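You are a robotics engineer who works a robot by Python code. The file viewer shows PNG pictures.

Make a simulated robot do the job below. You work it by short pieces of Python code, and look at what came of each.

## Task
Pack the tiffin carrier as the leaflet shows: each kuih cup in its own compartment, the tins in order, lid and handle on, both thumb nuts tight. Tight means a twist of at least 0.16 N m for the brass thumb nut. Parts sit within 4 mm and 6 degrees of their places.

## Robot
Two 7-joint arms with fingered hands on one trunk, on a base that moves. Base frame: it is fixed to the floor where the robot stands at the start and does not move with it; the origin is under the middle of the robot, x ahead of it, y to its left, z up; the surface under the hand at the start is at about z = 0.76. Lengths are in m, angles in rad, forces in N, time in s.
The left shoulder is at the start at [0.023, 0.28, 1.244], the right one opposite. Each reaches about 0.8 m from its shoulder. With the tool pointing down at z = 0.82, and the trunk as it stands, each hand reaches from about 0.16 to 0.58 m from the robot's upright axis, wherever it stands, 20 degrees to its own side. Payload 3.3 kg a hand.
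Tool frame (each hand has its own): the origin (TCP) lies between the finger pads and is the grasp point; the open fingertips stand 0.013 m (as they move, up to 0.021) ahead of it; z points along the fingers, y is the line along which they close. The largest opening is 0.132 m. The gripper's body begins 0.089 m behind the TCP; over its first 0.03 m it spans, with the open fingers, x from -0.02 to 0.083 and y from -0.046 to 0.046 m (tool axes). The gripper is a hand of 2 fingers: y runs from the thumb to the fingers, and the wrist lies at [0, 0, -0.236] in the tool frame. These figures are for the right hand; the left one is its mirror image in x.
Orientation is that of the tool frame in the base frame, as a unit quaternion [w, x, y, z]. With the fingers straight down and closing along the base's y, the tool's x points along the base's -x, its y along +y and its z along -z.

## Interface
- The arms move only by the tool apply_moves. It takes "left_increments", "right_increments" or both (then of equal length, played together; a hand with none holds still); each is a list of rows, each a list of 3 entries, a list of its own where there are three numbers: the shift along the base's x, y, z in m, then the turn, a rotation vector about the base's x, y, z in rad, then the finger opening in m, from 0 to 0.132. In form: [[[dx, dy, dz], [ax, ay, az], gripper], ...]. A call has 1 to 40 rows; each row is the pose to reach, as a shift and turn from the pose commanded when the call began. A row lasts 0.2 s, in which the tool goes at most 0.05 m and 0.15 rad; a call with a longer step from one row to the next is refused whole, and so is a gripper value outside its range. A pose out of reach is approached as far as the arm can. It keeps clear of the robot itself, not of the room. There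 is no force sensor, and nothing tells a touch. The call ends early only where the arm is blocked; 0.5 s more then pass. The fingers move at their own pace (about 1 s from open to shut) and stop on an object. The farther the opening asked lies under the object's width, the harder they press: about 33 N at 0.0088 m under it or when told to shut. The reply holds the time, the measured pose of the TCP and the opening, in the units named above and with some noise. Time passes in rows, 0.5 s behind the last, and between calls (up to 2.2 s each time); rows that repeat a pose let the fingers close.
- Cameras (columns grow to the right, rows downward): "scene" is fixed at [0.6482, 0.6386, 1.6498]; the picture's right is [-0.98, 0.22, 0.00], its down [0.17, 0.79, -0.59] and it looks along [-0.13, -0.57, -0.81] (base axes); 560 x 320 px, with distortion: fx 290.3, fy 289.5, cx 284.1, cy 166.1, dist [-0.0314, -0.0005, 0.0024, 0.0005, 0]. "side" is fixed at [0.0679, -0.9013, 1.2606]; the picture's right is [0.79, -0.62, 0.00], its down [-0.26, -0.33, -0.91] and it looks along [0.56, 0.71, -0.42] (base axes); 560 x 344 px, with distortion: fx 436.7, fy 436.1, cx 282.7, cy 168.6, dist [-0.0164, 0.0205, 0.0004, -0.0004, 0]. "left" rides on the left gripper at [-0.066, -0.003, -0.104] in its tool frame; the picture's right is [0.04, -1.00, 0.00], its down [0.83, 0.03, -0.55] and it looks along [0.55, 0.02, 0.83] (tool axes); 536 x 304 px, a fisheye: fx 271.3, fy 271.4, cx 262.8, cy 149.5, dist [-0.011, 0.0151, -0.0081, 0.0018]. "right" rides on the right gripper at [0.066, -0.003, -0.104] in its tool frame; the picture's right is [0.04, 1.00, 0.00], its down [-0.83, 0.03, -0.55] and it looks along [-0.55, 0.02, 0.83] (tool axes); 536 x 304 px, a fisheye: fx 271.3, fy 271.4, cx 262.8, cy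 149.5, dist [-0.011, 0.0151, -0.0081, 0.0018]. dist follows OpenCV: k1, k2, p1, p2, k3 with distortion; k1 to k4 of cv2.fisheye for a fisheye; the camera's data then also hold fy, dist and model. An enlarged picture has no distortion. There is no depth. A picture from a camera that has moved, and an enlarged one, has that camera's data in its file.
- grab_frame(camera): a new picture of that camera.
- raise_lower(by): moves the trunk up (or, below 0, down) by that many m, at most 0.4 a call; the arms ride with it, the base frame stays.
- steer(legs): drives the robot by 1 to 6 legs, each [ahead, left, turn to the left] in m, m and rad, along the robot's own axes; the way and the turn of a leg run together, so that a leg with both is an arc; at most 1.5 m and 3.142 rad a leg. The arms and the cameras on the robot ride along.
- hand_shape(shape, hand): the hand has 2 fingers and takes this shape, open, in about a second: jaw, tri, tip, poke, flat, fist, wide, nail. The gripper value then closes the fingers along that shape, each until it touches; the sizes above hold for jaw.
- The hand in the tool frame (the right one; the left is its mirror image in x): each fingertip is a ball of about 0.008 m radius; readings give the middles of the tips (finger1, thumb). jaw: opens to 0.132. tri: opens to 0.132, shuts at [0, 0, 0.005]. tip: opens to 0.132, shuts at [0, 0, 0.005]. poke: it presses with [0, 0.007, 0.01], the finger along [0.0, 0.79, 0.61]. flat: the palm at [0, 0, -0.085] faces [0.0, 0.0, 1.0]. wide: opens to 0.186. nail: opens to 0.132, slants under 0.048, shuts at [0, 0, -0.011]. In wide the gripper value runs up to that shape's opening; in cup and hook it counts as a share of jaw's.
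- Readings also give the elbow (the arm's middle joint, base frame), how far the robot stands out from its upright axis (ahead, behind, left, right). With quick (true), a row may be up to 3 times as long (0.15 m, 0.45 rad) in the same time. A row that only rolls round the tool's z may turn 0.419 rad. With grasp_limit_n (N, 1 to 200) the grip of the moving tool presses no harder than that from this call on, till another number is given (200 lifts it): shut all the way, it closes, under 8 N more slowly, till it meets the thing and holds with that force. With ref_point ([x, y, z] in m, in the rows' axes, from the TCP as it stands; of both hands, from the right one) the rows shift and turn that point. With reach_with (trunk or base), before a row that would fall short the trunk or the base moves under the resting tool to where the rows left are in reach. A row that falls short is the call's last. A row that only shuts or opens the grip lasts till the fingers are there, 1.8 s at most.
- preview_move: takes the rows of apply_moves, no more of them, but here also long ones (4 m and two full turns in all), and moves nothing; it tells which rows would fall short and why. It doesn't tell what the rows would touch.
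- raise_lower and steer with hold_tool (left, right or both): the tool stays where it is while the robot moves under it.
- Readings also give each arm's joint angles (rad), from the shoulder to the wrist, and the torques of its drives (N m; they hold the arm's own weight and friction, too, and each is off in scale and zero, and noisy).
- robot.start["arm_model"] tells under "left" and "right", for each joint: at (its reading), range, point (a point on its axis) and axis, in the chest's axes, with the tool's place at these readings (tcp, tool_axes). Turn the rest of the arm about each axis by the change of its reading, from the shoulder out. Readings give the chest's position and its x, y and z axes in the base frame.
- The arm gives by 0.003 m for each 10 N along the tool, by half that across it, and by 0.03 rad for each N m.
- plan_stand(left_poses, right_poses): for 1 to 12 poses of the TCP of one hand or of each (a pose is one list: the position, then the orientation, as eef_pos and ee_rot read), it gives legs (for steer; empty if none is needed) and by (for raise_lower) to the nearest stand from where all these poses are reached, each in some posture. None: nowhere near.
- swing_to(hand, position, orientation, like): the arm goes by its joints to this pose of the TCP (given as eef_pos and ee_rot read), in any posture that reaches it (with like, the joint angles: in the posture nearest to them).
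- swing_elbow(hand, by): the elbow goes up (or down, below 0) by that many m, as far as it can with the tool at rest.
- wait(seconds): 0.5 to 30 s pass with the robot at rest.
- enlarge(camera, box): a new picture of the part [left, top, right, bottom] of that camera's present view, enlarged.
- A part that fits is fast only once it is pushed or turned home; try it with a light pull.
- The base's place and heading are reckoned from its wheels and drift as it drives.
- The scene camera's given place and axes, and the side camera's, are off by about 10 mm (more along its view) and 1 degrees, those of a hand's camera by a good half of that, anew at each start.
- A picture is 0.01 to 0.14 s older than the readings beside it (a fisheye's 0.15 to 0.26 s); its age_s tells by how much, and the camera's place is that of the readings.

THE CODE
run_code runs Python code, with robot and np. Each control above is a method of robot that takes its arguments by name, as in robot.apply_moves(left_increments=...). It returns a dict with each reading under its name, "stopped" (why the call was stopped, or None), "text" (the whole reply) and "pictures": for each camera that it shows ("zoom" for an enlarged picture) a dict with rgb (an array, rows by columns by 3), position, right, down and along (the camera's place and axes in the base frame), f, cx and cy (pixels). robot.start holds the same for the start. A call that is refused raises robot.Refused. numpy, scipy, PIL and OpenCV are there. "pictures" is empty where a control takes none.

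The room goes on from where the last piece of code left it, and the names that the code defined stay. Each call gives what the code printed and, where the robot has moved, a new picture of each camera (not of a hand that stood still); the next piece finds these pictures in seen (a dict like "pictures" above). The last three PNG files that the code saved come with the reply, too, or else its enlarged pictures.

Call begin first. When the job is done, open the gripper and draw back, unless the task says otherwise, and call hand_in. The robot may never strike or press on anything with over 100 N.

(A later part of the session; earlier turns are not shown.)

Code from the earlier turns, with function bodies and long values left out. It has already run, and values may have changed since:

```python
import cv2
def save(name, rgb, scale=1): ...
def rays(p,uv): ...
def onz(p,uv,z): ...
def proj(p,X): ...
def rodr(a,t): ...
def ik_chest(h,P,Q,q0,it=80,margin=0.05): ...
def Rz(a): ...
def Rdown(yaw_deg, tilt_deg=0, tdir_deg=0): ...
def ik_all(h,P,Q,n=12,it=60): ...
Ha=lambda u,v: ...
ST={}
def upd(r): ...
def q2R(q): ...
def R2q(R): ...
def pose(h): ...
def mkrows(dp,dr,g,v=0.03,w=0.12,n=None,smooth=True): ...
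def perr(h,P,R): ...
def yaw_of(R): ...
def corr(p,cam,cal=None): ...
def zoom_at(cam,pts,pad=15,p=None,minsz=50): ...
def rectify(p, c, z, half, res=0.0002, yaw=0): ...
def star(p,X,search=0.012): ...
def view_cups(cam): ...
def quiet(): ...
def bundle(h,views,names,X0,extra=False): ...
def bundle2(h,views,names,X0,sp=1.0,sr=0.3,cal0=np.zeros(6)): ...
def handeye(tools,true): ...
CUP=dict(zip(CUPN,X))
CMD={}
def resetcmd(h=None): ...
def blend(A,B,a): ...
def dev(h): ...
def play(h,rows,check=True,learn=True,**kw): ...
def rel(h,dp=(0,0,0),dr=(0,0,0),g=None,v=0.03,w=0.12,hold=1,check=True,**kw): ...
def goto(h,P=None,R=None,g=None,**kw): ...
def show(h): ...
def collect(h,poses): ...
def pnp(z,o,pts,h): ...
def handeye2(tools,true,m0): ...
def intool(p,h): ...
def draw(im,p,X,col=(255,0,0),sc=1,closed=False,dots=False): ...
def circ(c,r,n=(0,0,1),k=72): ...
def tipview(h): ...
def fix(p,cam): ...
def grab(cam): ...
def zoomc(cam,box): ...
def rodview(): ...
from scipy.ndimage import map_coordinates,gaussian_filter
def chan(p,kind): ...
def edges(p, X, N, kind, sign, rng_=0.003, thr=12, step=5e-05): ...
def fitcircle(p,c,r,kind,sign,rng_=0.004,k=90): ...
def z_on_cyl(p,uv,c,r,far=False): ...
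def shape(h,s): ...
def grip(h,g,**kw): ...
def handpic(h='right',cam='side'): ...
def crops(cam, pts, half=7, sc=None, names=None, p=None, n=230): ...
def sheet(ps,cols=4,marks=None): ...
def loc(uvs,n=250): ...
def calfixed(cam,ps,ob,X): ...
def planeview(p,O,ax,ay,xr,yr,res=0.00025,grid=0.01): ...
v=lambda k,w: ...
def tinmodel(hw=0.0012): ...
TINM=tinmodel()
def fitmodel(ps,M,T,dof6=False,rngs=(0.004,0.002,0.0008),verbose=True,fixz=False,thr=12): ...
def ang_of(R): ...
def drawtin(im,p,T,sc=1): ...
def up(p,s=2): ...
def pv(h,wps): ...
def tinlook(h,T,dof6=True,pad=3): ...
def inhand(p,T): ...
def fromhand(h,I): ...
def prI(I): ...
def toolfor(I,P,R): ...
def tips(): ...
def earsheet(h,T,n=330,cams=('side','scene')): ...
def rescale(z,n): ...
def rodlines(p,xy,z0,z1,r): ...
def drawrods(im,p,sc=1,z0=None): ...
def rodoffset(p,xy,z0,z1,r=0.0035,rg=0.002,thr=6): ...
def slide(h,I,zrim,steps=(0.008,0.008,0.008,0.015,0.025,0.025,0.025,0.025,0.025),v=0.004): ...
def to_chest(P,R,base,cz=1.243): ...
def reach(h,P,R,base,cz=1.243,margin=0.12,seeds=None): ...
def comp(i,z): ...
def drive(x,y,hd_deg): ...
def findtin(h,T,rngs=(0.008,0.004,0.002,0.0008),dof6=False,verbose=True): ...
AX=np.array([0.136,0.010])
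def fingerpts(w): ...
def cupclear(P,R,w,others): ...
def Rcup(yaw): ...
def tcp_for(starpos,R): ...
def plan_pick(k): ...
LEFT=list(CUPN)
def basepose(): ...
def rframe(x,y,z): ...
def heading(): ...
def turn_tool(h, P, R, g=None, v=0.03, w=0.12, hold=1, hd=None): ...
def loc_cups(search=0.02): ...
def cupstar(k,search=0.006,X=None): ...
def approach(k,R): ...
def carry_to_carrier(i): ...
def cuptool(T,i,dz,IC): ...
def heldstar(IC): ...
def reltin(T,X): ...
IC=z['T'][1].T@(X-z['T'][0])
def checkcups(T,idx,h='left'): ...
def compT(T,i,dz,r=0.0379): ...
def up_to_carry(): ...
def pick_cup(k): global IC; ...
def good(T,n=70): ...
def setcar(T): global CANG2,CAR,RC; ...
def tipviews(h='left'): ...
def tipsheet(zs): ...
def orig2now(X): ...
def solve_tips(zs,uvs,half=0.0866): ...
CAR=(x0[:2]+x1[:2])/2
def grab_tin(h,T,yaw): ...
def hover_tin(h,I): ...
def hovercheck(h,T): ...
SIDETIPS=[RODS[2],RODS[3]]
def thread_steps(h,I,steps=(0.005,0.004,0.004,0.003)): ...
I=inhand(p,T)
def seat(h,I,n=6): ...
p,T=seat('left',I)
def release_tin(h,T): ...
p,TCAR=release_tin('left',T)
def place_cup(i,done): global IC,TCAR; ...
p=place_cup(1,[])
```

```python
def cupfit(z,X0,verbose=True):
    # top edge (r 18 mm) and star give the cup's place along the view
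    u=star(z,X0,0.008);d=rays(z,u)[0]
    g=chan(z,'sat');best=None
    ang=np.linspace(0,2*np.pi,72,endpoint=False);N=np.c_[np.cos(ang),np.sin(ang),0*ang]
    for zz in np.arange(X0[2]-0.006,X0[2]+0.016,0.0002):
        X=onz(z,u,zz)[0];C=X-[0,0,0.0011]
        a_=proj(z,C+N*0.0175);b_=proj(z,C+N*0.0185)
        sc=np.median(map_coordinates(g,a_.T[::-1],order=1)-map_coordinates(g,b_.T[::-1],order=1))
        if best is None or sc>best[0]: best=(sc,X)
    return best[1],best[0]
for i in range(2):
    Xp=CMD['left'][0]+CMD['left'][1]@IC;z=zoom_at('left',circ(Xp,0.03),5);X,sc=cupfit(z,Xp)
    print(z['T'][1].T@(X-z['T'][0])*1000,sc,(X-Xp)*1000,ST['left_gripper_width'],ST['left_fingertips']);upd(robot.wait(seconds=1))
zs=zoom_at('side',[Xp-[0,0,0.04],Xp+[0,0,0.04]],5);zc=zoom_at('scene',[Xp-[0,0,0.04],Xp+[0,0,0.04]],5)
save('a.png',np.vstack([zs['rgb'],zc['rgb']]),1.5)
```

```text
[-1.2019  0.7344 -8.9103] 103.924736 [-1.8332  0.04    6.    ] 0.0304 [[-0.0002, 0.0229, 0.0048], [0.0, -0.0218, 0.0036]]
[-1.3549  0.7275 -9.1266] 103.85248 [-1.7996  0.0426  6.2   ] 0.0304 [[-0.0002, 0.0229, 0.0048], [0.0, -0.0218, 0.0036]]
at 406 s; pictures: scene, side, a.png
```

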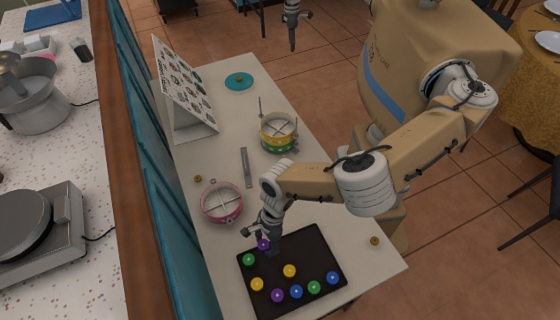

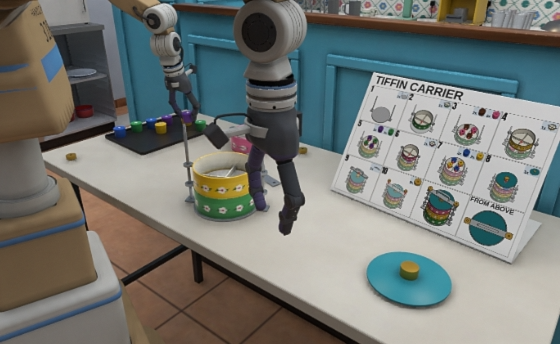

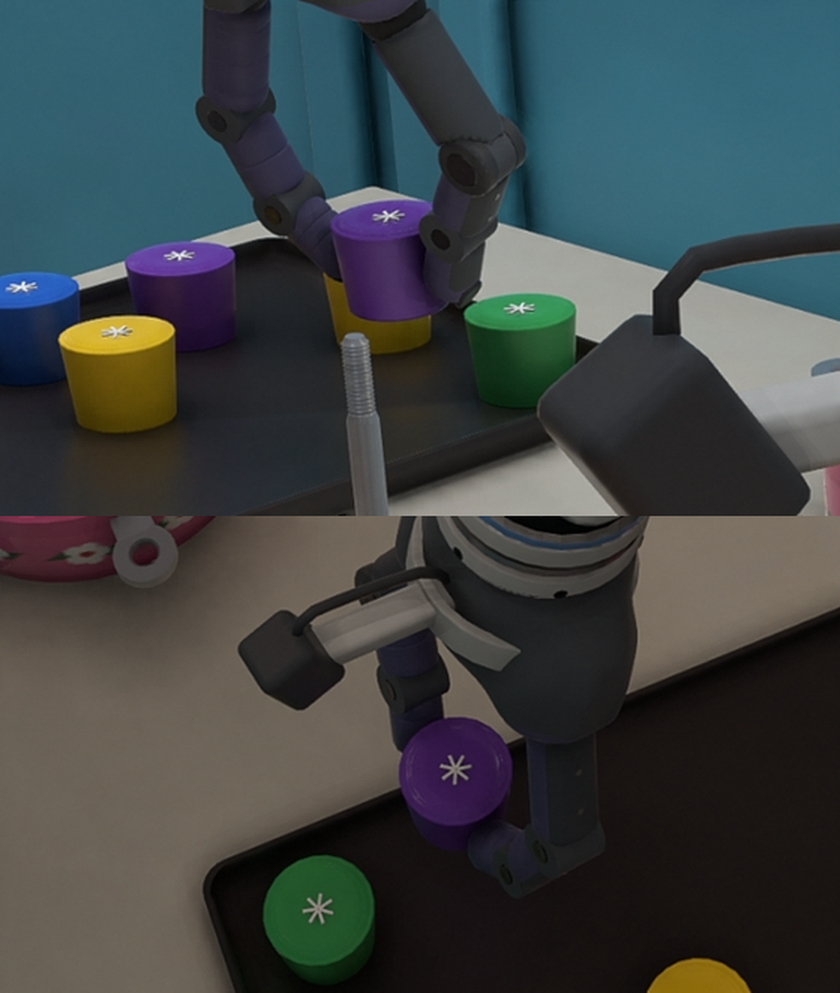

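```python
IC=z['T'][1].T@(X-z['T'][0])
spot=CUP['yellow1']+[-0.050,-0.036,0]
R=CMD['left'][1]
print('clear',cupclear(spot-R@IC,R,0.05,[CUP[j] for j in LEFT]))
rel('left',[0,0,0.02],v=0.01)
goto('left',spot+[0,0,0.06]-R@IC,v=0.02);goto('left',spot+[0,0,0.005]-R@IC,v=0.008,hold=3,learn=False)
z,X,d,n0=heldstar(IC);print(d,n0)
for j in range(8):
    rel('left',[0,0,-0.0012],hold=2);z,X,d,n1=heldstar(IC);print(j,(n1-n0).round(4),X)
    if np.linalg.norm(n1-n0)>0.002: break
save('a.png',np.hstack([z['rgb'][96:440],zoom_at('side',[X-[0,0,0.04],X+[0,0,0.03]],5)['rgb']]))
```

```text
clear 0.02822829815210863
[0.0712 0.1358 0.    ] [0.0021 0.0086]
0 [-0.  0.] [0.5489 0.3459 0.8   ]
1 [-0.  0.] [0.5488 0.3458 0.7987]
2 [-0.  0.] [0.5489 0.3459 0.7973]
3 [-0.0003 -0.0002] [0.549  0.3453 0.796 ]
4 [-0.0002 -0.0002] [0.5486 0.3456 0.7954]
5 [-0.  0.] [0.5488 0.346  0.7941]
6 [-0.0003 -0.0002] [0.5491 0.3458 0.7922]
7 [-0.0003 -0.0026] [0.5495 0.3459 0.7914]
at 416 s; pictures: scene, left, side, a.png
```

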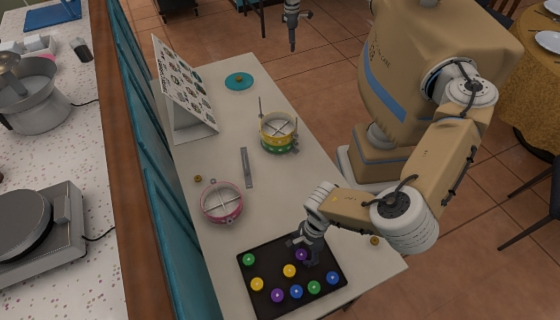

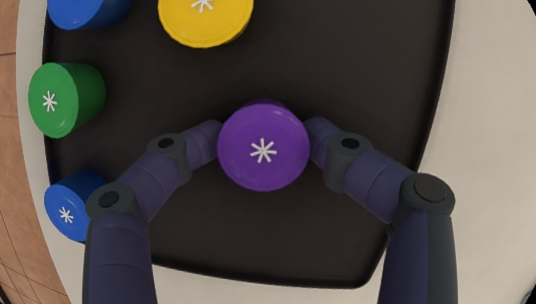

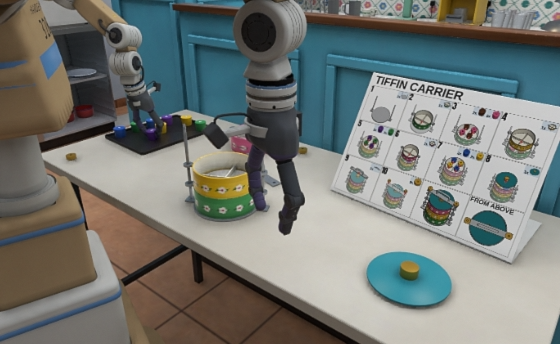

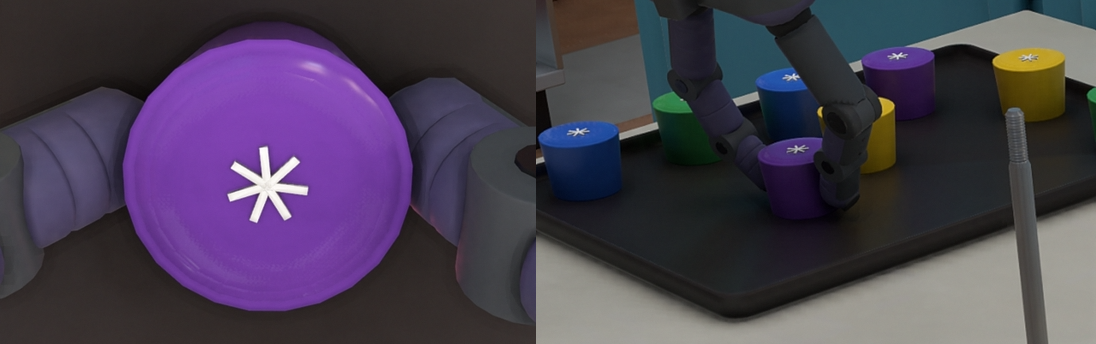

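```python
grip('left',0.048);rel('left',[0,0,0.02],v=0.006,hold=0);rel('left',[0,0,0.08],v=0.02,hold=3)
z,o=loc_cups(0.008)
X=np.r_[X[:2],CUP['yellow1'][2]];CUP['purple1']=X;z,u=cupstar('purple1',0.012);CUP['purple1']=onz(z,u,X[2])[0];LEFT.append('purple1');print(CUP['purple1'])
def finish_pick(k,R):
    global IC
    z,X=approach(k,R);print('size z',(cupfit(z,X)[0]-X)[2].round(4))
    grip('left',0.022,grasp_limit_n=8);grip('left',0.022);w=ST['left_gripper_width'];assert 0.028<w<0.038,w
    z,u=cupstar(k);X2=onz(z,u,X[2])[0];IC=z['T'][1].T@(X2-z['T'][0]);print('closed',((X2-X)*1000).round(1),w,'IC',IC*1000,'size z',(cupfit(z,X2)[0]-X2)[2].round(4))
    rel('left',[0,0,0.035],v=0.008,hold=3);LEFT.remove(k)
    z,X,d,n=heldstar(IC);print('lifted',d.round(2));quiet();assert np.linalg.norm(d)<1.5
    return z
z=finish_pick('purple1',CMD['left'][1])
```

```text
cups seen 3 shift [-1.7  1.3 -1.2] rot -0.01 res max 0.02
[0.5508 0.3453 0.7947]
refine [0.1 0.4 0. ]
at grasp [ 0.3 -0.   0. ]
size z -0.003
closed [-0.3 -0.9  0. ] 0.0307 IC [-1.4388 -0.2138 -2.5508] size z -0.002
lifted [0.01 0.29 0.  ]
at 426 s; pictures: scene, left, side, q.png
```

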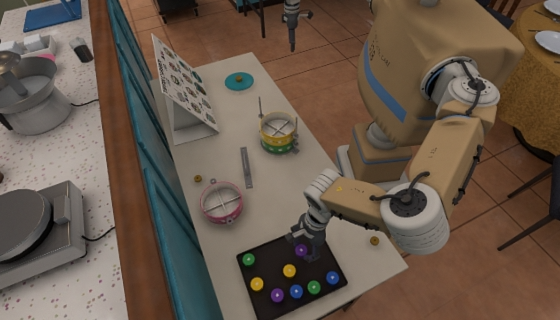

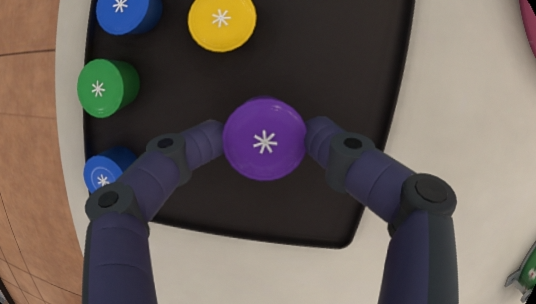

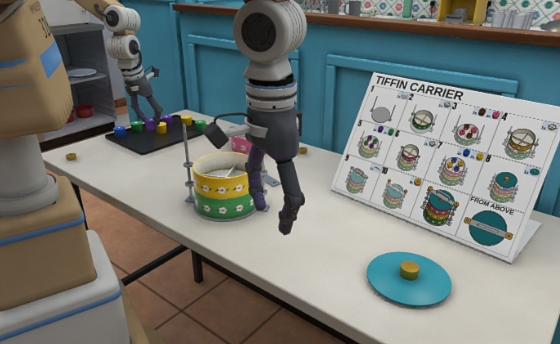

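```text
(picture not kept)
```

```python
quiet();p=place_cup(1,[]);quiet()
```

```text
base [0.1367, 0.012, -0.78] [0.496, 0.309, 0.386, 0.629]
fit [ 0.5058 -0.1424  0.8624] ang -53.42 tilt [0. 0.] inl 124/128 med 0.05
fit [ 0.5053 -0.1426  0.8615] ang -53.42 tilt [0. 0.] inl 148/159 med 0.06
in hand shift [-0.64  0.07  0.  ]
fit [ 0.5053 -0.1436  0.8604] ang -53.34 tilt [0. 0.] inl 159/173 med 0.07
rel [-28.1  27.4  -6.7]
 step [0.0005 0.0003] [-26.9  26.2 -12.9]
 step [0.0008 0.0008] [-26.   25.7 -14.1]
 step [0.0007 0.0008] [-25.7  25.5 -14.7]
 step [-0.001   0.0025] [-25.9  25.4 -14.5]
fit [ 0.5051 -0.1431  0.8608] ang -53.08 tilt [0. 0.] inl 195/210 med 0.06
 comp 1 [-26.2  25.6 -15. ]
at 449 s; pictures: scene, right, left, side, q.png
```

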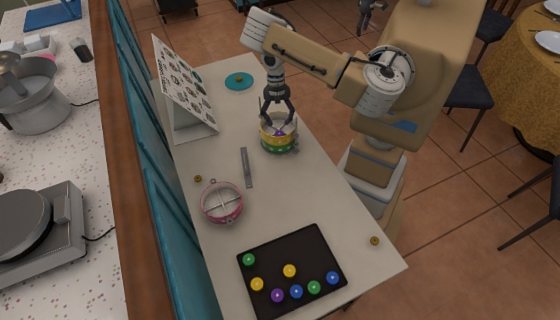

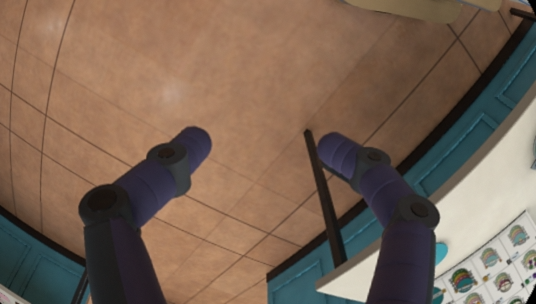

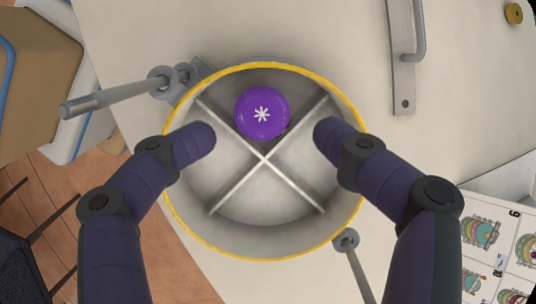

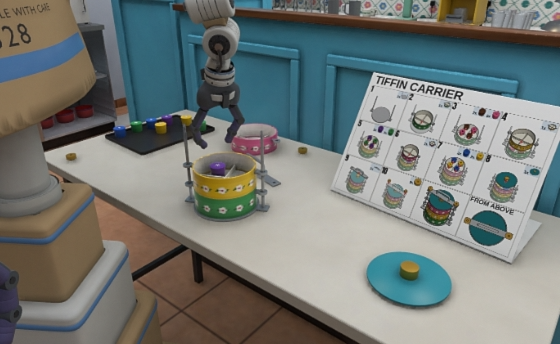

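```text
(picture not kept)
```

```python
def pick_cup(k):
    up_to_carry()
    yaw,cl,hd,_=plan_pick(k);print(k,'yaw',yaw,'clear %.3f'%cl,'heading %.1f'%hd);assert cl>0.006
    turn_tool('left',rframe(0.41,0.26,1.0),CMD['left'][1],g=0.048)
    turn_tool('left',rframe(0.41,0.26,1.0),Rcup(yaw-hd+heading()))
    drive(*AX,hd)
    R=Rcup(yaw)
    turn_tool('left',tcp_for(CUP[k],R)+[0,0,0.13],R,hold=3)
    z,o=loc_cups();assert k in o
    return finish_pick(k,R)
quiet();z=pick_cup('green2');p=place_cup(0,[1]);quiet()
```

```text
green2 yaw 30 clear 0.014 heading -12.3
base [0.1366, 0.0097, -0.212] [0.456, 0.298, 0.434, 0.628]
cups seen 5 shift [0.3 1.1 0.7] rot 0.24 res max 0.02
refine [0.1 1.  0. ]
at grasp [0.3 0.2 0. ]
size z -0.0034
closed [-0.8  0.   0. ] 0.0315 IC [-2.2747  0.7628 -2.9908] size z -0.0026
lifted [-0.02 -0.04  0.  ]
base [0.1423, 0.01, -0.794] [0.459, 0.309, 0.454, 0.628]
fit [ 0.5046 -0.1425  0.862 ] ang -52.99 tilt [0. 0.] inl 114/128 med 0.05
fit [ 0.5045 -0.1433  0.8614] ang -52.90 tilt [0. 0.] inl 150/161 med 0.06
in hand shift [ 0.06 -0.08  0.  ]
fit [ 0.5053 -0.1432  0.8605] ang -53.07 tilt [0. 0.] inl 151/177 med 0.10
rel [26.4 26.1 -6.9]
 step [ 0.0063 -0.0003] [ 28.8  26.3 -13.1]
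fit [ 0.5041 -0.1426  0.8613] ang -53.25 tilt [0. 0.] inl 192/210 med 0.06
 comp 1 [-26.6  25.4 -15. ]
 comp 0 [ 28.4  26.  -15. ]
at 485 s; pictures: scene, right, left, side, q.png
```

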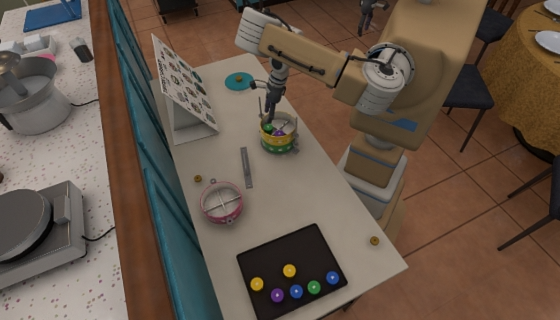

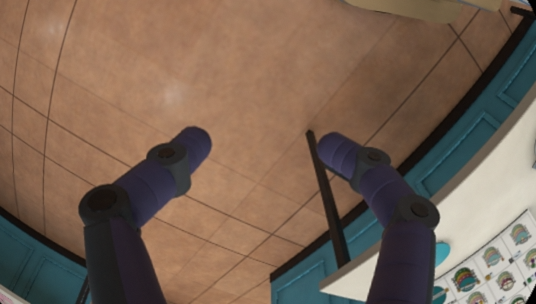

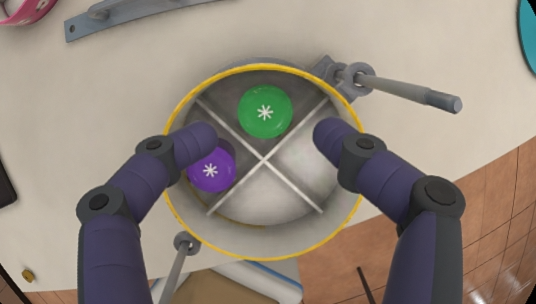

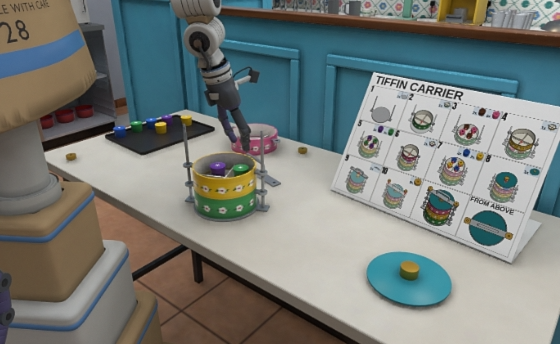

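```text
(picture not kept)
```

```python
quiet();z=pick_cup('green1');p=place_cup(2,[0,1]);quiet()
```

```text
green1 yaw 30 clear 0.016 heading 9.9
base [0.1321, 0.0087, 0.194] [0.469, 0.296, 0.471, 0.628]
cups seen 4 shift [-3.7  5.1  0.5] rot 0.14 res max 0.02
refine [ 0.8 -0.8  0. ]
at grasp [-0.5  0.6  0. ]
size z -0.003
closed [-0.3 -0.2  0. ] 0.032 IC [-2.0596  1.0258 -2.6359] size z -0.0026
lifted [-0.   -0.03  0.  ]
base [0.1406, 0.0145, -0.804] [0.516, 0.306, 0.47, 0.628]
fit [ 0.5048 -0.1447  0.8621] ang -53.41 tilt [0. 0.] inl 115/127 med 0.06
fit [ 0.5058 -0.1446  0.8614] ang -53.44 tilt [0. 0.] inl 154/158 med 0.07
in hand shift [0.34 0.58 0.  ]
fit [ 0.5057 -0.1448  0.8609] ang -53.49 tilt [0. 0.] inl 160/178 med 0.09
rel [-26.9 -27.3  -8.4]
 step [-0.0003  0.0008] [-26.4 -26.5 -12.7]
 step [0.0005 0.0009] [-26.2 -26.4 -13. ]
 step [0.0006 0.0019] [-26.1 -26.2 -13.6]
fit [ 0.5056 -0.1433  0.8604] ang -54.03 tilt [0. 0.] inl 199/214 med 0.08
 comp 0 [ 28.8  26.6 -15. ]
 comp 1 [-26.3  26.  -15. ]
 comp 2 [-25.3 -25.6 -15. ]
at 530 s; pictures: scene, right, left, side, q.png
```

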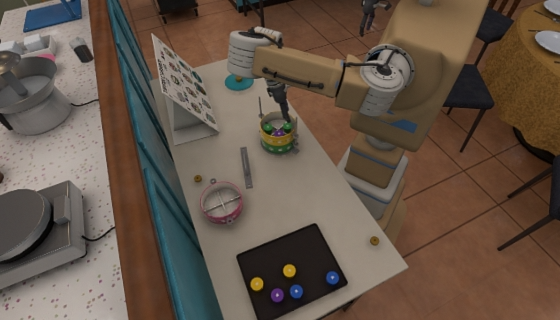

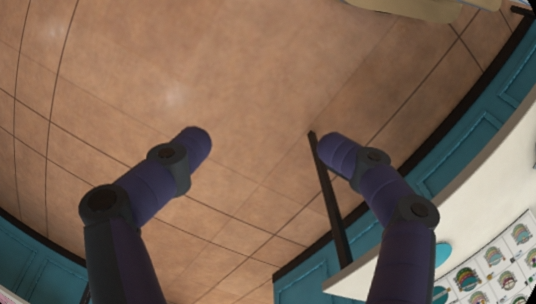

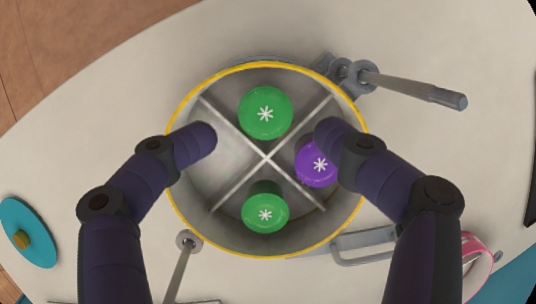

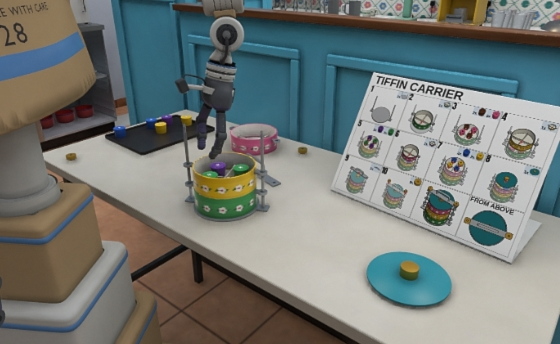

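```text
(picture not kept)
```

```python
quiet();z=pick_cup('purple2');p=place_cup(3,[0,1,2])
up_to_carry();grip('left',0.09);upd(robot.wait(seconds=0.5));p,T=checkcups(TCAR,[0,1,2,3])
save('a.png',np.hstack([cv2.resize(p['rgb'],(500,500)),cv2.resize(zoom_at('side',[np.r_[0.5098,-0.1328,0.77],np.r_[0.5098,-0.1328,0.88]],42)['rgb'],(814,500))]))
```

```text
purple2 yaw 15 clear 0.016 heading 1.5
base [0.1337, 0.0085, 0.047] [0.466, 0.302, 0.484, 0.628]
cups seen 4 shift [ 2.9 -2.4  0.6] rot -0.11 res max 0.02
refine [-0.5  0.3  0. ]
at grasp [1.3 0.3 0. ]
size z -0.003
closed [-0.6  0.8  0. ] 0.0302 IC [-2.395   0.8118 -2.6891] size z -0.0022
lifted [-0.01  0.04  0.  ]
base [0.1311, 0.0036, -0.791] [0.461, 0.306, 0.545, 0.627]
fit [ 0.5058 -0.1435  0.8613] ang -53.84 tilt [0. 0.] inl 118/131 med 0.05
fit [ 0.5065 -0.1436  0.8613] ang -53.81 tilt [0. 0.] inl 151/161 med 0.06
in hand shift [-0.31 -0.02  0.  ]
fit [ 0.5054 -0.1419  0.8616] ang -54.09 tilt [0. 0.] inl 155/183 med 0.13
rel [ 30.1 -26.7  -9. ]
Traceback (most recent call last):
  File "code69", line 1, in <module>
    quiet();z=pick_cup('purple2');p=place_cup(3,[0,1,2])
                                    ~~~~~~~~~^^^^^^^^^^^
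  File "code62", line 18, in place_cup
    e=compT(T,i,-0.0135)-X;assert np.linalg.norm(e[:2])<0.003
                                  ^^^^^^^^^^^^^^^^^^^^^^^^^^^
AssertionError
at 569 s; pictures: scene, right, left, side, q.png
```

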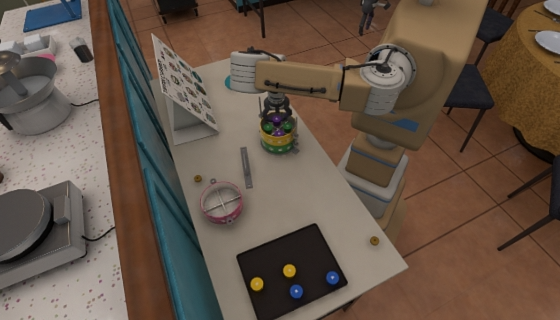

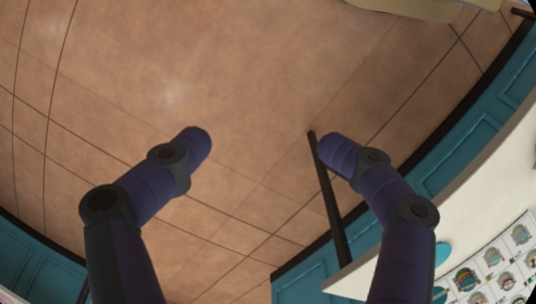

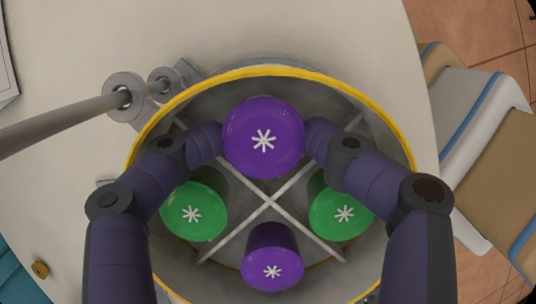

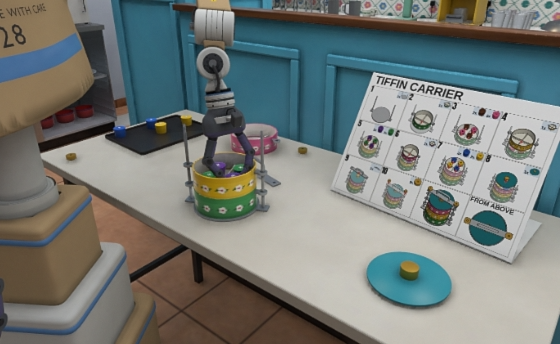

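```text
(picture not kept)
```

```python
upd(robot.wait(seconds=1));show('left')
p,T=findtin('left',TCAR,(0.004,0.002,0.0008));p,T6=findtin('left',TCAR,(0.004,0.002,0.0008),True)
z,X,d,n0=heldstar(IC);print(reltin(T,X).round(1),d)
im=up(p,2);drawtin(im,p,T,2);save('a.png',im[150:950])
```

```text
left cmd [ 0.5005 -0.1794  0.8501] yaw -98.8 z [-0.04  -0.256 -0.966] dev [ 1.1 -1.2 -1.4] [-0.18 -0.28  0.34] w 0.0293 q [ 1.62  0.38 -2.09  1.8  -0.82 -0.2  -2.72] chest z 1.2493
fit [ 0.5055 -0.1419  0.8615] ang -54.09 tilt [0. 0.] inl 157/183 med 0.13
fit [ 0.5059 -0.1421  0.8615] ang -53.82 tilt [ 0.52 -0.31] inl 158/183 med 0.11
[ 29.9 -26.8  -8.9] [ 0.0454 -0.0198  0.    ]
at 570 s; pictures: scene, side, a.png
```

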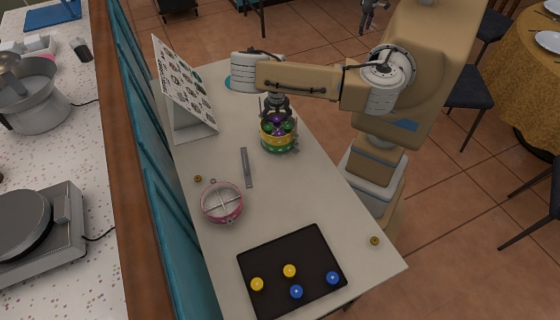

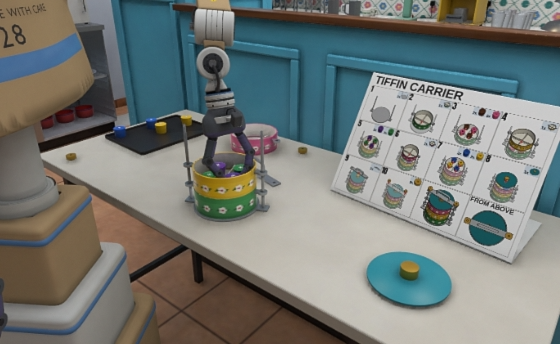

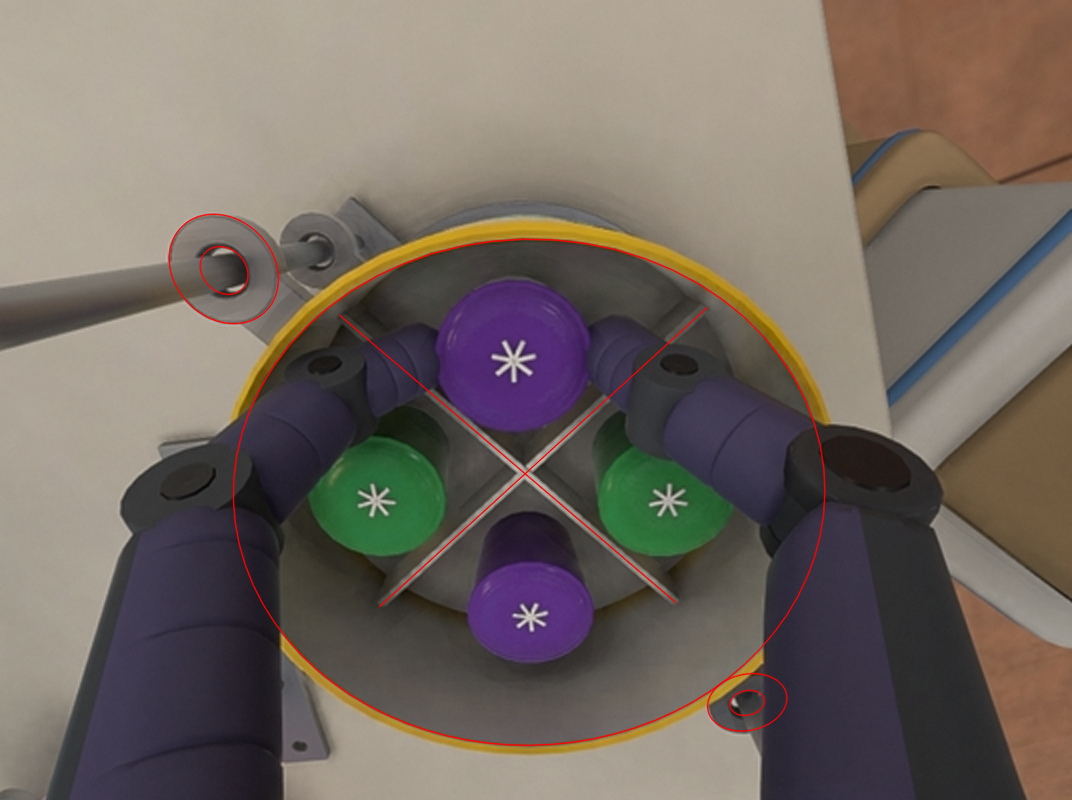

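```python
def finish_place(i,done):
    global TCAR
    for it in range(3):
        p,T=findtin('left',TCAR,(0.003,0.0015,0.0008),verbose=False);good(T);TCAR=T
        z,X,d,n0=heldstar(IC);print('rel',reltin(T,X).round(1))
        e=compT(T,i,-0.0135)-X;assert np.linalg.norm(e[:2])<0.0045
        if np.linalg.norm(e[:2])<0.001 or it==2: break
        rel('left',[e[0],e[1],0],v=0.002,hold=3)
    rel('left',[0.5*e[0],0.5*e[1],e[2]],v=0.002,hold=2)
    for j in range(4):
        p,T=findtin('left',TCAR,(0.002,0.0008),verbose=False);z,X,d,n1=heldstar(IC);r_=reltin(T,X);print(' step',(n1-n0).round(4),r_.round(1))
        if (np.linalg.norm(n1-n0)>0.0012 and r_[2]<-13.3) or np.linalg.norm(n1-n0)>0.005 or r_[2]<-15.0: break
        rel('left',[0,0,-0.0012],hold=2)
    grip('left',0.042)
    rel('left',[0,0,0.02],v=0.005,hold=0,learn=False);rel('left',[0,0,0.045],v=0.015,hold=3)
    p,T=checkcups(TCAR,done+[i]);TCAR=T
    return p
def place_cup(i,done):
    global TCAR,IC
    carry_to_carrier(i)
    turn_tool('left',*cuptool(TCAR,i,1.005-TCAR[0][2],IC),hold=3)
    p,T=findtin('left',TCAR);good(T,60);assert abs(T[0][2]-TCAR[0][2])<0.004 and abs(ang_of(T[1])-ang_of(TCAR[1]))<3;TCAR=T
    goto('left',*cuptool(TCAR,i,0.04,IC),hold=3,v=0.02);p,T=findtin('left',TCAR,(0.003,0.0015,0.0008));good(T);TCAR=T
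    z,X,d,n0=heldstar(IC);print('in hand shift',d.round(2));assert np.linalg.norm(d)<1.5;IC=z['T'][1].T@(X-z['T'][0])
    rel('left',compT(T,i,-0.006)-X,hold=3,v=0.008,learn=False)
    return finish_place(i,done)
quiet();p=finish_place(3,[0,1,2])
def finalcheck(ztop):
    up_to_carry();grip('left',0.09);upd(robot.wait(seconds=0.5));p,T=checkcups(TCAR,[0,1,2,3])
    save('a.png',np.hstack([cv2.resize(p['rgb'],(500,500)),cv2.resize(zoom_at('side',[np.r_[0.5098,-0.1328,ztop-0.09],np.r_[0.5098,-0.1328,ztop+0.02]],42)['rgb'],(814,500))]))
finalcheck(0.86)
```

```text
rel [ 29.8 -26.8  -9. ]
rel [ 27.8 -27.3  -8.9]
rel [ 26.3 -26.3  -9.3]
 step [-0.  0.] [ 25.3 -27.  -12.6]
 step [-0.0009  0.0008] [ 25.6 -26.2 -13.4]
fit [ 0.5045 -0.142   0.8618] ang -54.27 tilt [0. 0.] inl 201/212 med 0.08
 comp 0 [ 28.4  26.4 -15. ]
 comp 1 [-26.7  25.8 -15. ]
 comp 2 [-25.7 -25.7 -15. ]
 comp 3 [ 25.7 -25.6 -15. ]
fit [ 0.5052 -0.1418  0.8622] ang -54.15 tilt [0. 0.] inl 222/232 med 0.06
 comp 0 [ 28.4  26.3 -15. ]
 comp 1 [-26.6  25.7 -15. ]
 comp 2 [-25.6 -25.8 -15. ]
 comp 3 [ 25.7 -25.7 -15. ]
at 580 s; pictures: scene, left, side, q.png, a.png
```

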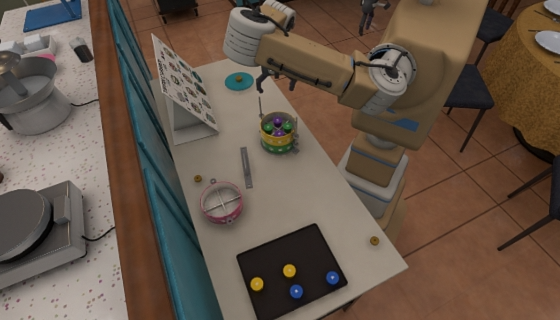

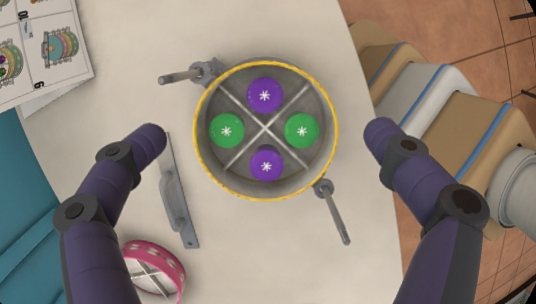

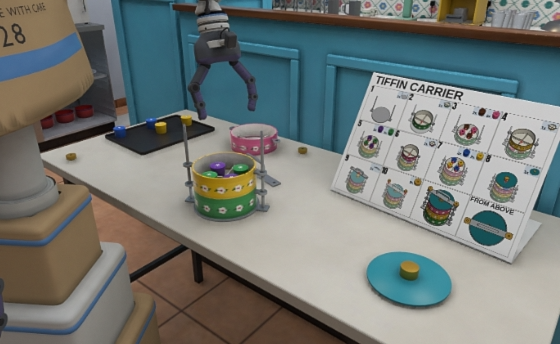

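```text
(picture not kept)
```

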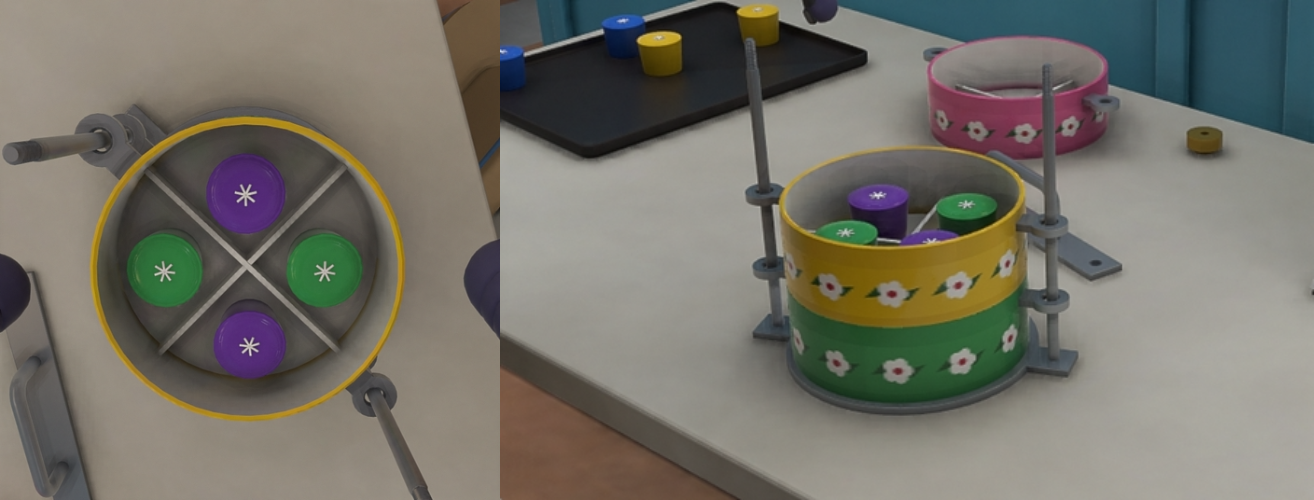

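```python
turn_tool('left',rframe(0.41,0.24,1.02),Rdown(0))
drive(*AX,-34)
yawP=ang_of(TCAR[1])+52
shape('left','wide');grip('left',0.165)
turn_tool('left',np.r_[TCAR[0][:2],1.01],Rdown(yawP),hold=3);show('left')
p,T=findtin('left',TCAR);TCAR=T;setcar(T)
TV=[tipviews()]
goto('left',np.r_[CAR+0.02*np.array([np.cos(np.radians(yawP)),np.sin(np.radians(yawP))]),0.98],hold=3);p,T2=findtin('left',TCAR);TV.append(tipviews())
save('a.png',np.vstack([tipsheet(z)[100:436] for z in TV]))
Y=orig2now([0.757,0.118,0.81]);print(Y)
print(pv('left',[(np.r_[CAR,1.02],Rdown(yawP)),(np.r_[Y[:2],1.01],Rdown(-26)),(np.r_[Y[:2],0.80],Rdown(-26)),(np.r_[Y[:2],1.015],Rdown(-26)),(np.r_[CAR,1.015],Rdown(yawP)),(np.r_[CAR,0.89],Rdown(yawP))]))
```

```text
base [0.1351, 0.0136, -0.594] [0.486, 0.305, 0.458, 0.628]
left cmd [ 0.5049 -0.1414  1.0101] yaw -2.3 z [-0.    -0.001 -1.   ] dev [0.4 0.7 0.2] [-0.06  0.   -0.01] w 0.1658 q [ 2.03  0.03 -1.98  1.57 -1.18  0.45 -1.05] chest z 1.2498
fit [ 0.5053 -0.1425  0.8617] ang -54.01 tilt [0. 0.] inl 227/232 med 0.06
fit [ 0.5052 -0.1422  0.8612] ang -54.01 tilt [0. 0.] inl 202/232 med 0.07
[0.7624 0.0982 0.81  ]
every row is in reach
at 592 s; pictures: scene, right, left, side, a.png
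```

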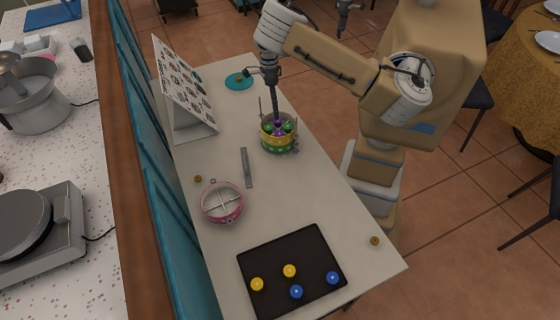

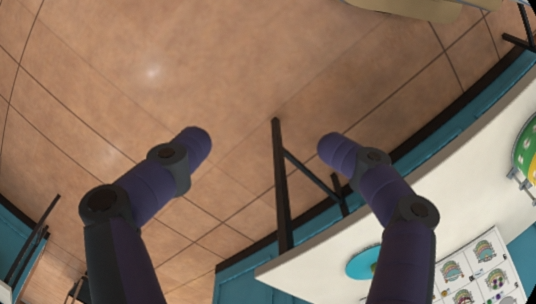

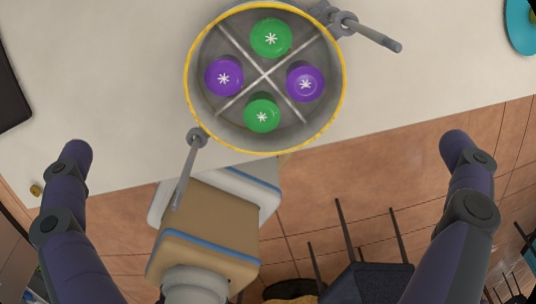

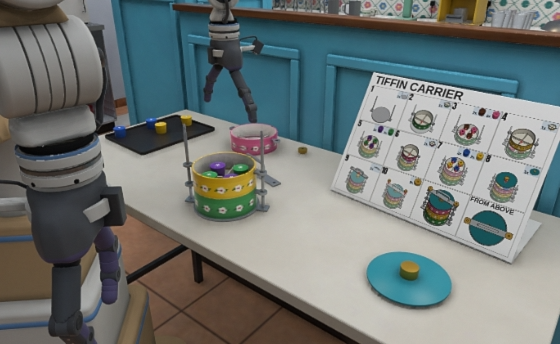

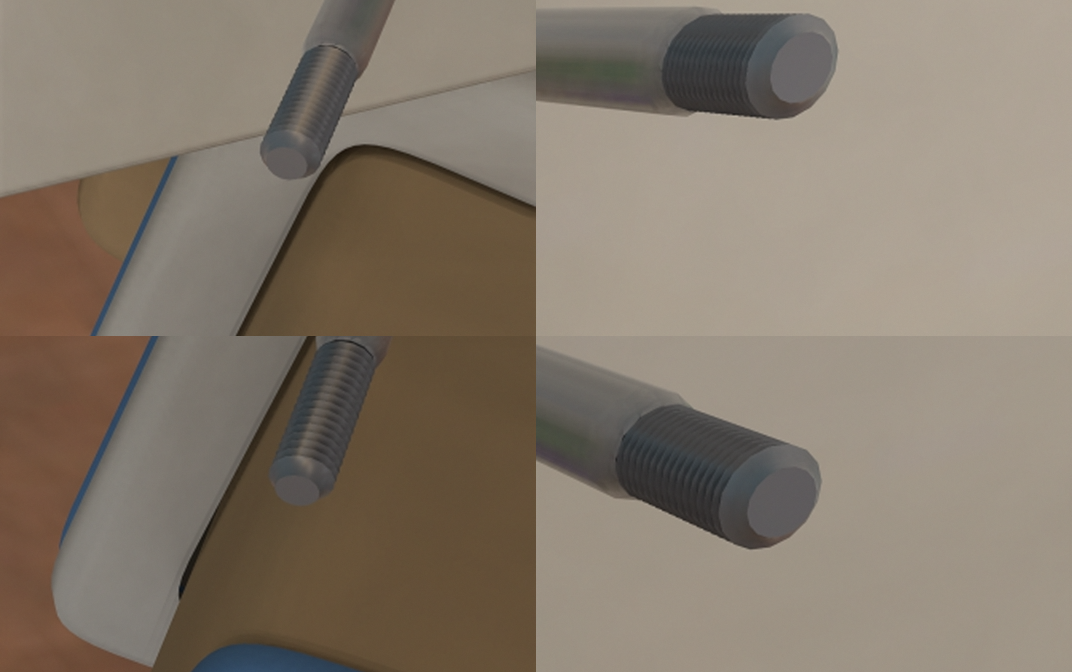

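```python
x0=solve_tips(TV[0],[(287,263),(801-536,167)]);x1=solve_tips(TV[1],[(297,490-336+100),(782-536,501-336+100)])
CAR=(x0[:2]+x1[:2])/2;RC=Rz((x0[3]+x1[3])/2);ZT=(x0[2]+x1[2])/2
goto('left',np.r_[CAR,1.02])
turn_tool('left',np.r_[Y[:2],1.0],Rdown(-26));goto('left',np.r_[Y[:2],0.91],hold=3)
p,TP=findtin('left',(Y,Rz(np.radians(-78))));show('left')
im=up(p,1.2);drawtin(im,p,TP,1.2);save('a.png',im)
```

```text
tips [ 0.5058 -0.1432  0.948 ] -53.46
tips [ 0.5056 -0.143   0.9477] -53.49
fit [0.7629 0.1014 0.8088] ang -77.87 tilt [0. 0.] inl 214/232 med 0.05
left cmd [0.7626 0.098  0.9103] yaw -25.9 z [-0.001 -0.    -1.   ] dev [ 0.6 -1.1  1.2] [0.09 0.29 0.14] w 0.1658 q [ 1.75  0.63 -2.19  1.06 -1.17  0.37 -2.53] chest z 1.2518
at 598 s; pictures: scene, left, side, a.png
```

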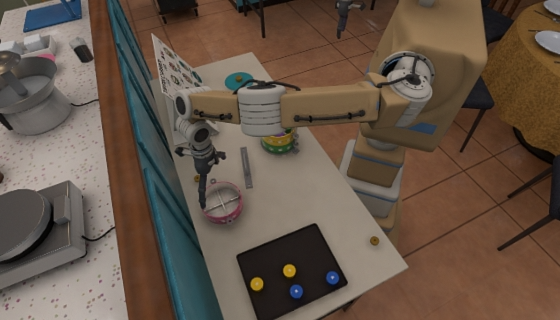

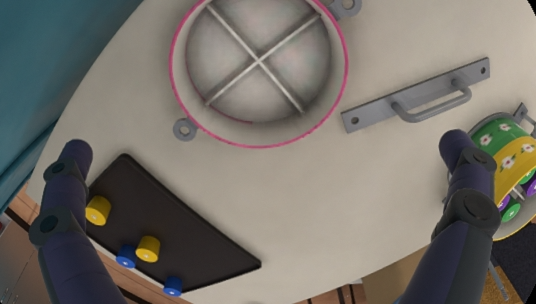

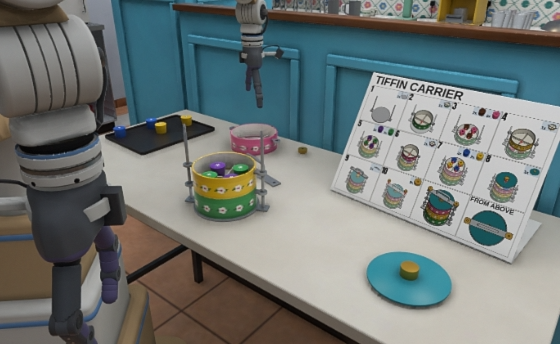

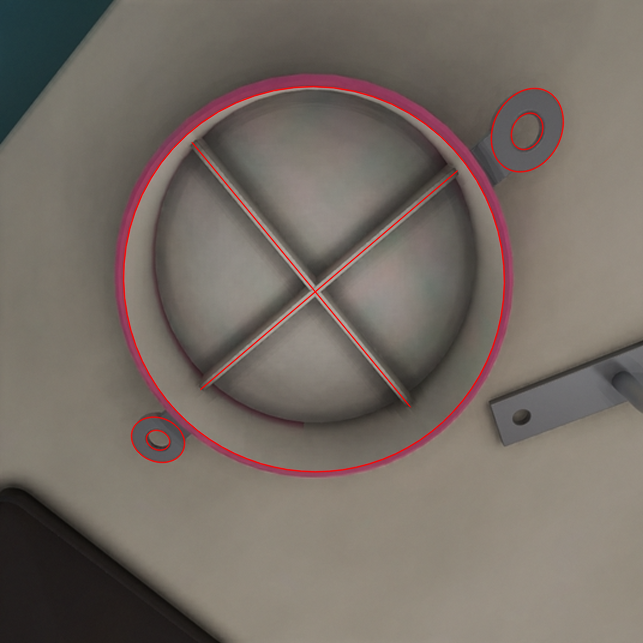

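```python
quiet()
p,T,I=grab_tin('left',TP,-25.9)
p,T,I=hover_tin('left',I)
save('a.png',hovercheck('left',T))
```

```text
fit [0.7641 0.1008 0.8086] ang -77.86 tilt [0. 0.] inl 221/232 med 0.05
fit [0.764  0.1011 0.8085] ang -77.83 tilt [0. 0.] inl 230/232 med 0.07
in hand [ 0.36  0.61 -8.4 ] ang -127.99 tilt [ 0.17 -0.04]
0.1335 [[0.0002, 0.0742, 0.0047], [-0.0003, -0.0753, 0.0038]]
fit [0.7638 0.1007 0.8081] ang -78.09 tilt [-0.2  -0.08] inl 224/229 med 0.07
in hand [ 0.39  0.39 -6.88] ang -127.73 tilt [ 0.25 -0.26]
fit [0.7639 0.1008 0.8268] ang -78.10 tilt [-0.2 -0.2] inl 224/230 med 0.07
in hand [ 0.38  0.38 -6.5 ] ang -127.72 tilt [ 0.22 -0.32]
fit [ 0.5048 -0.1429  1.0167] ang -53.80 tilt [0.22 0.15] inl 216/229 med 0.06
in hand [ 0.26  0.39 -5.99] ang -127.59 tilt [ 0.01 -0.32]
left cmd [ 0.5059 -0.1436  0.961 ] yaw -1.1 z [-0.    -0.006 -1.   ] dev [-0.  -0.4  0.9] [-0.22 -0.11 -0.07] w 0.1302 q [ 1.92  0.01 -2.01  1.54 -1.13  0.34 -1.03] chest z 1.2505
fit [ 0.5058 -0.1432  0.967 ] ang -53.51 tilt [-0.15  0.08] inl 211/228 med 0.06
in hand [ 0.22  0.37 -5.86] ang -127.57 tilt [ 0.05 -0.37]
rod 1 dir [ 0.99 -0.13  0.  ] rod minus ear -0.04 mm r 0.0028 [0.     0.0008]
at 617 s; pictures: scene, left, side, q.png, a.png
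```

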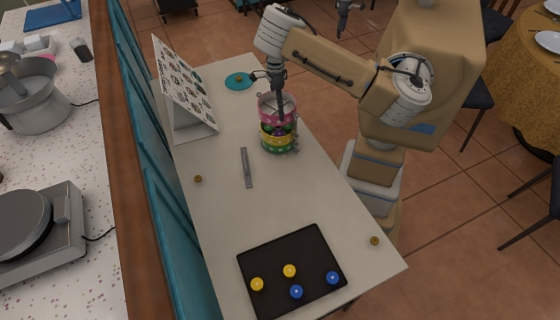

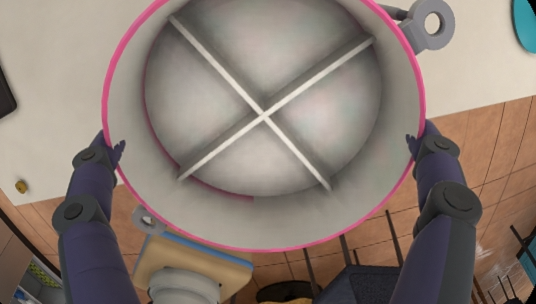

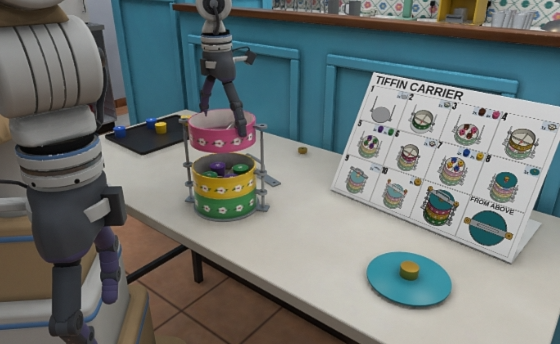

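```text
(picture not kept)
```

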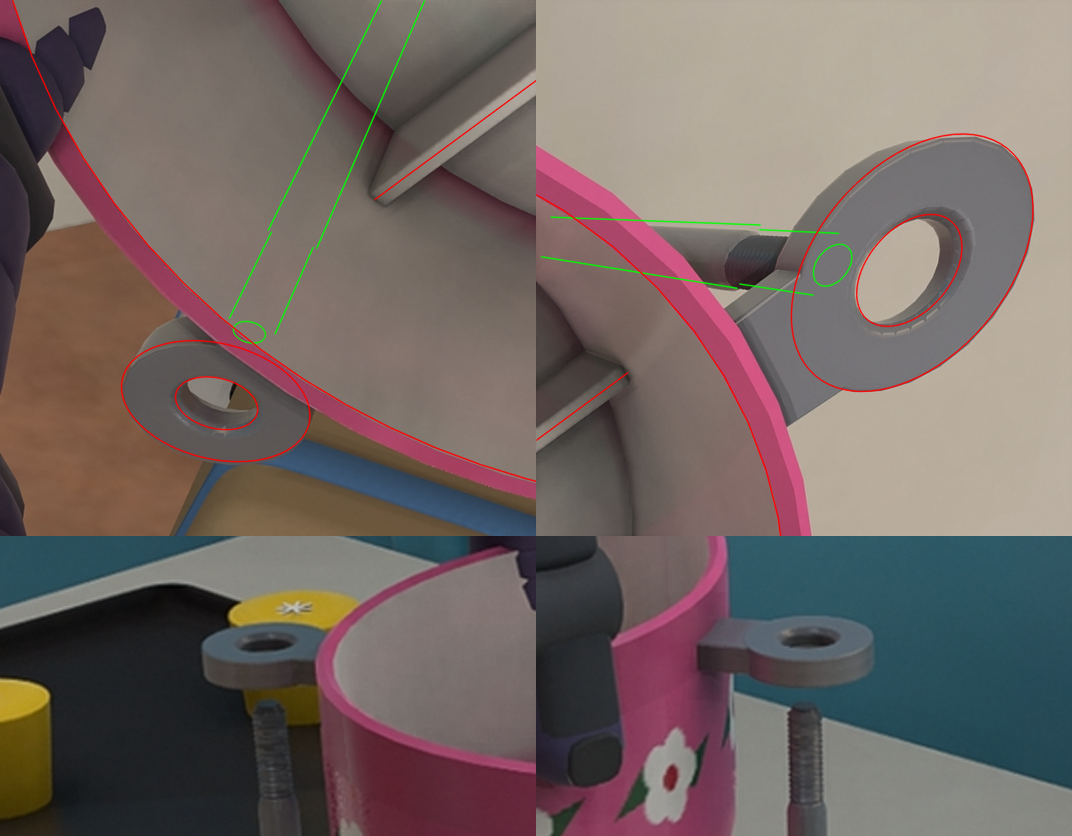

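```python
rel('left',[-0.00045,0.00025,0],hold=1)
p,T,I=thread_steps('left',I,(0.004,0.004,0.004,0.003))
```

```text
fit [ 0.5055 -0.1429  0.963 ] ang -53.49 tilt [-0.16  0.1 ] inl 212/230 med 0.05
in hand [ 0.23  0.38 -5.88] ang -127.57 tilt [ 0.08 -0.35]
fit [ 0.5055 -0.1431  0.9595] ang -53.50 tilt [-0.24  0.1 ] inl 211/228 med 0.07
in hand [ 0.23  0.38 -5.9 ] ang -127.57 tilt [ 0.15 -0.35]
fit [ 0.5058 -0.1432  0.9549] ang -53.51 tilt [-0.18  0.13] inl 210/228 med 0.06
in hand [ 0.22  0.39 -5.85] ang -127.56 tilt [ 0.09 -0.35]
fit [ 0.5054 -0.1429  0.9523] ang -53.52 tilt [-0.04  0.11] inl 210/229 med 0.06
in hand [ 0.23  0.42 -5.9 ] ang -127.55 tilt [-0.03 -0.35]
at 620 s; pictures: scene, left, side, a.png
```

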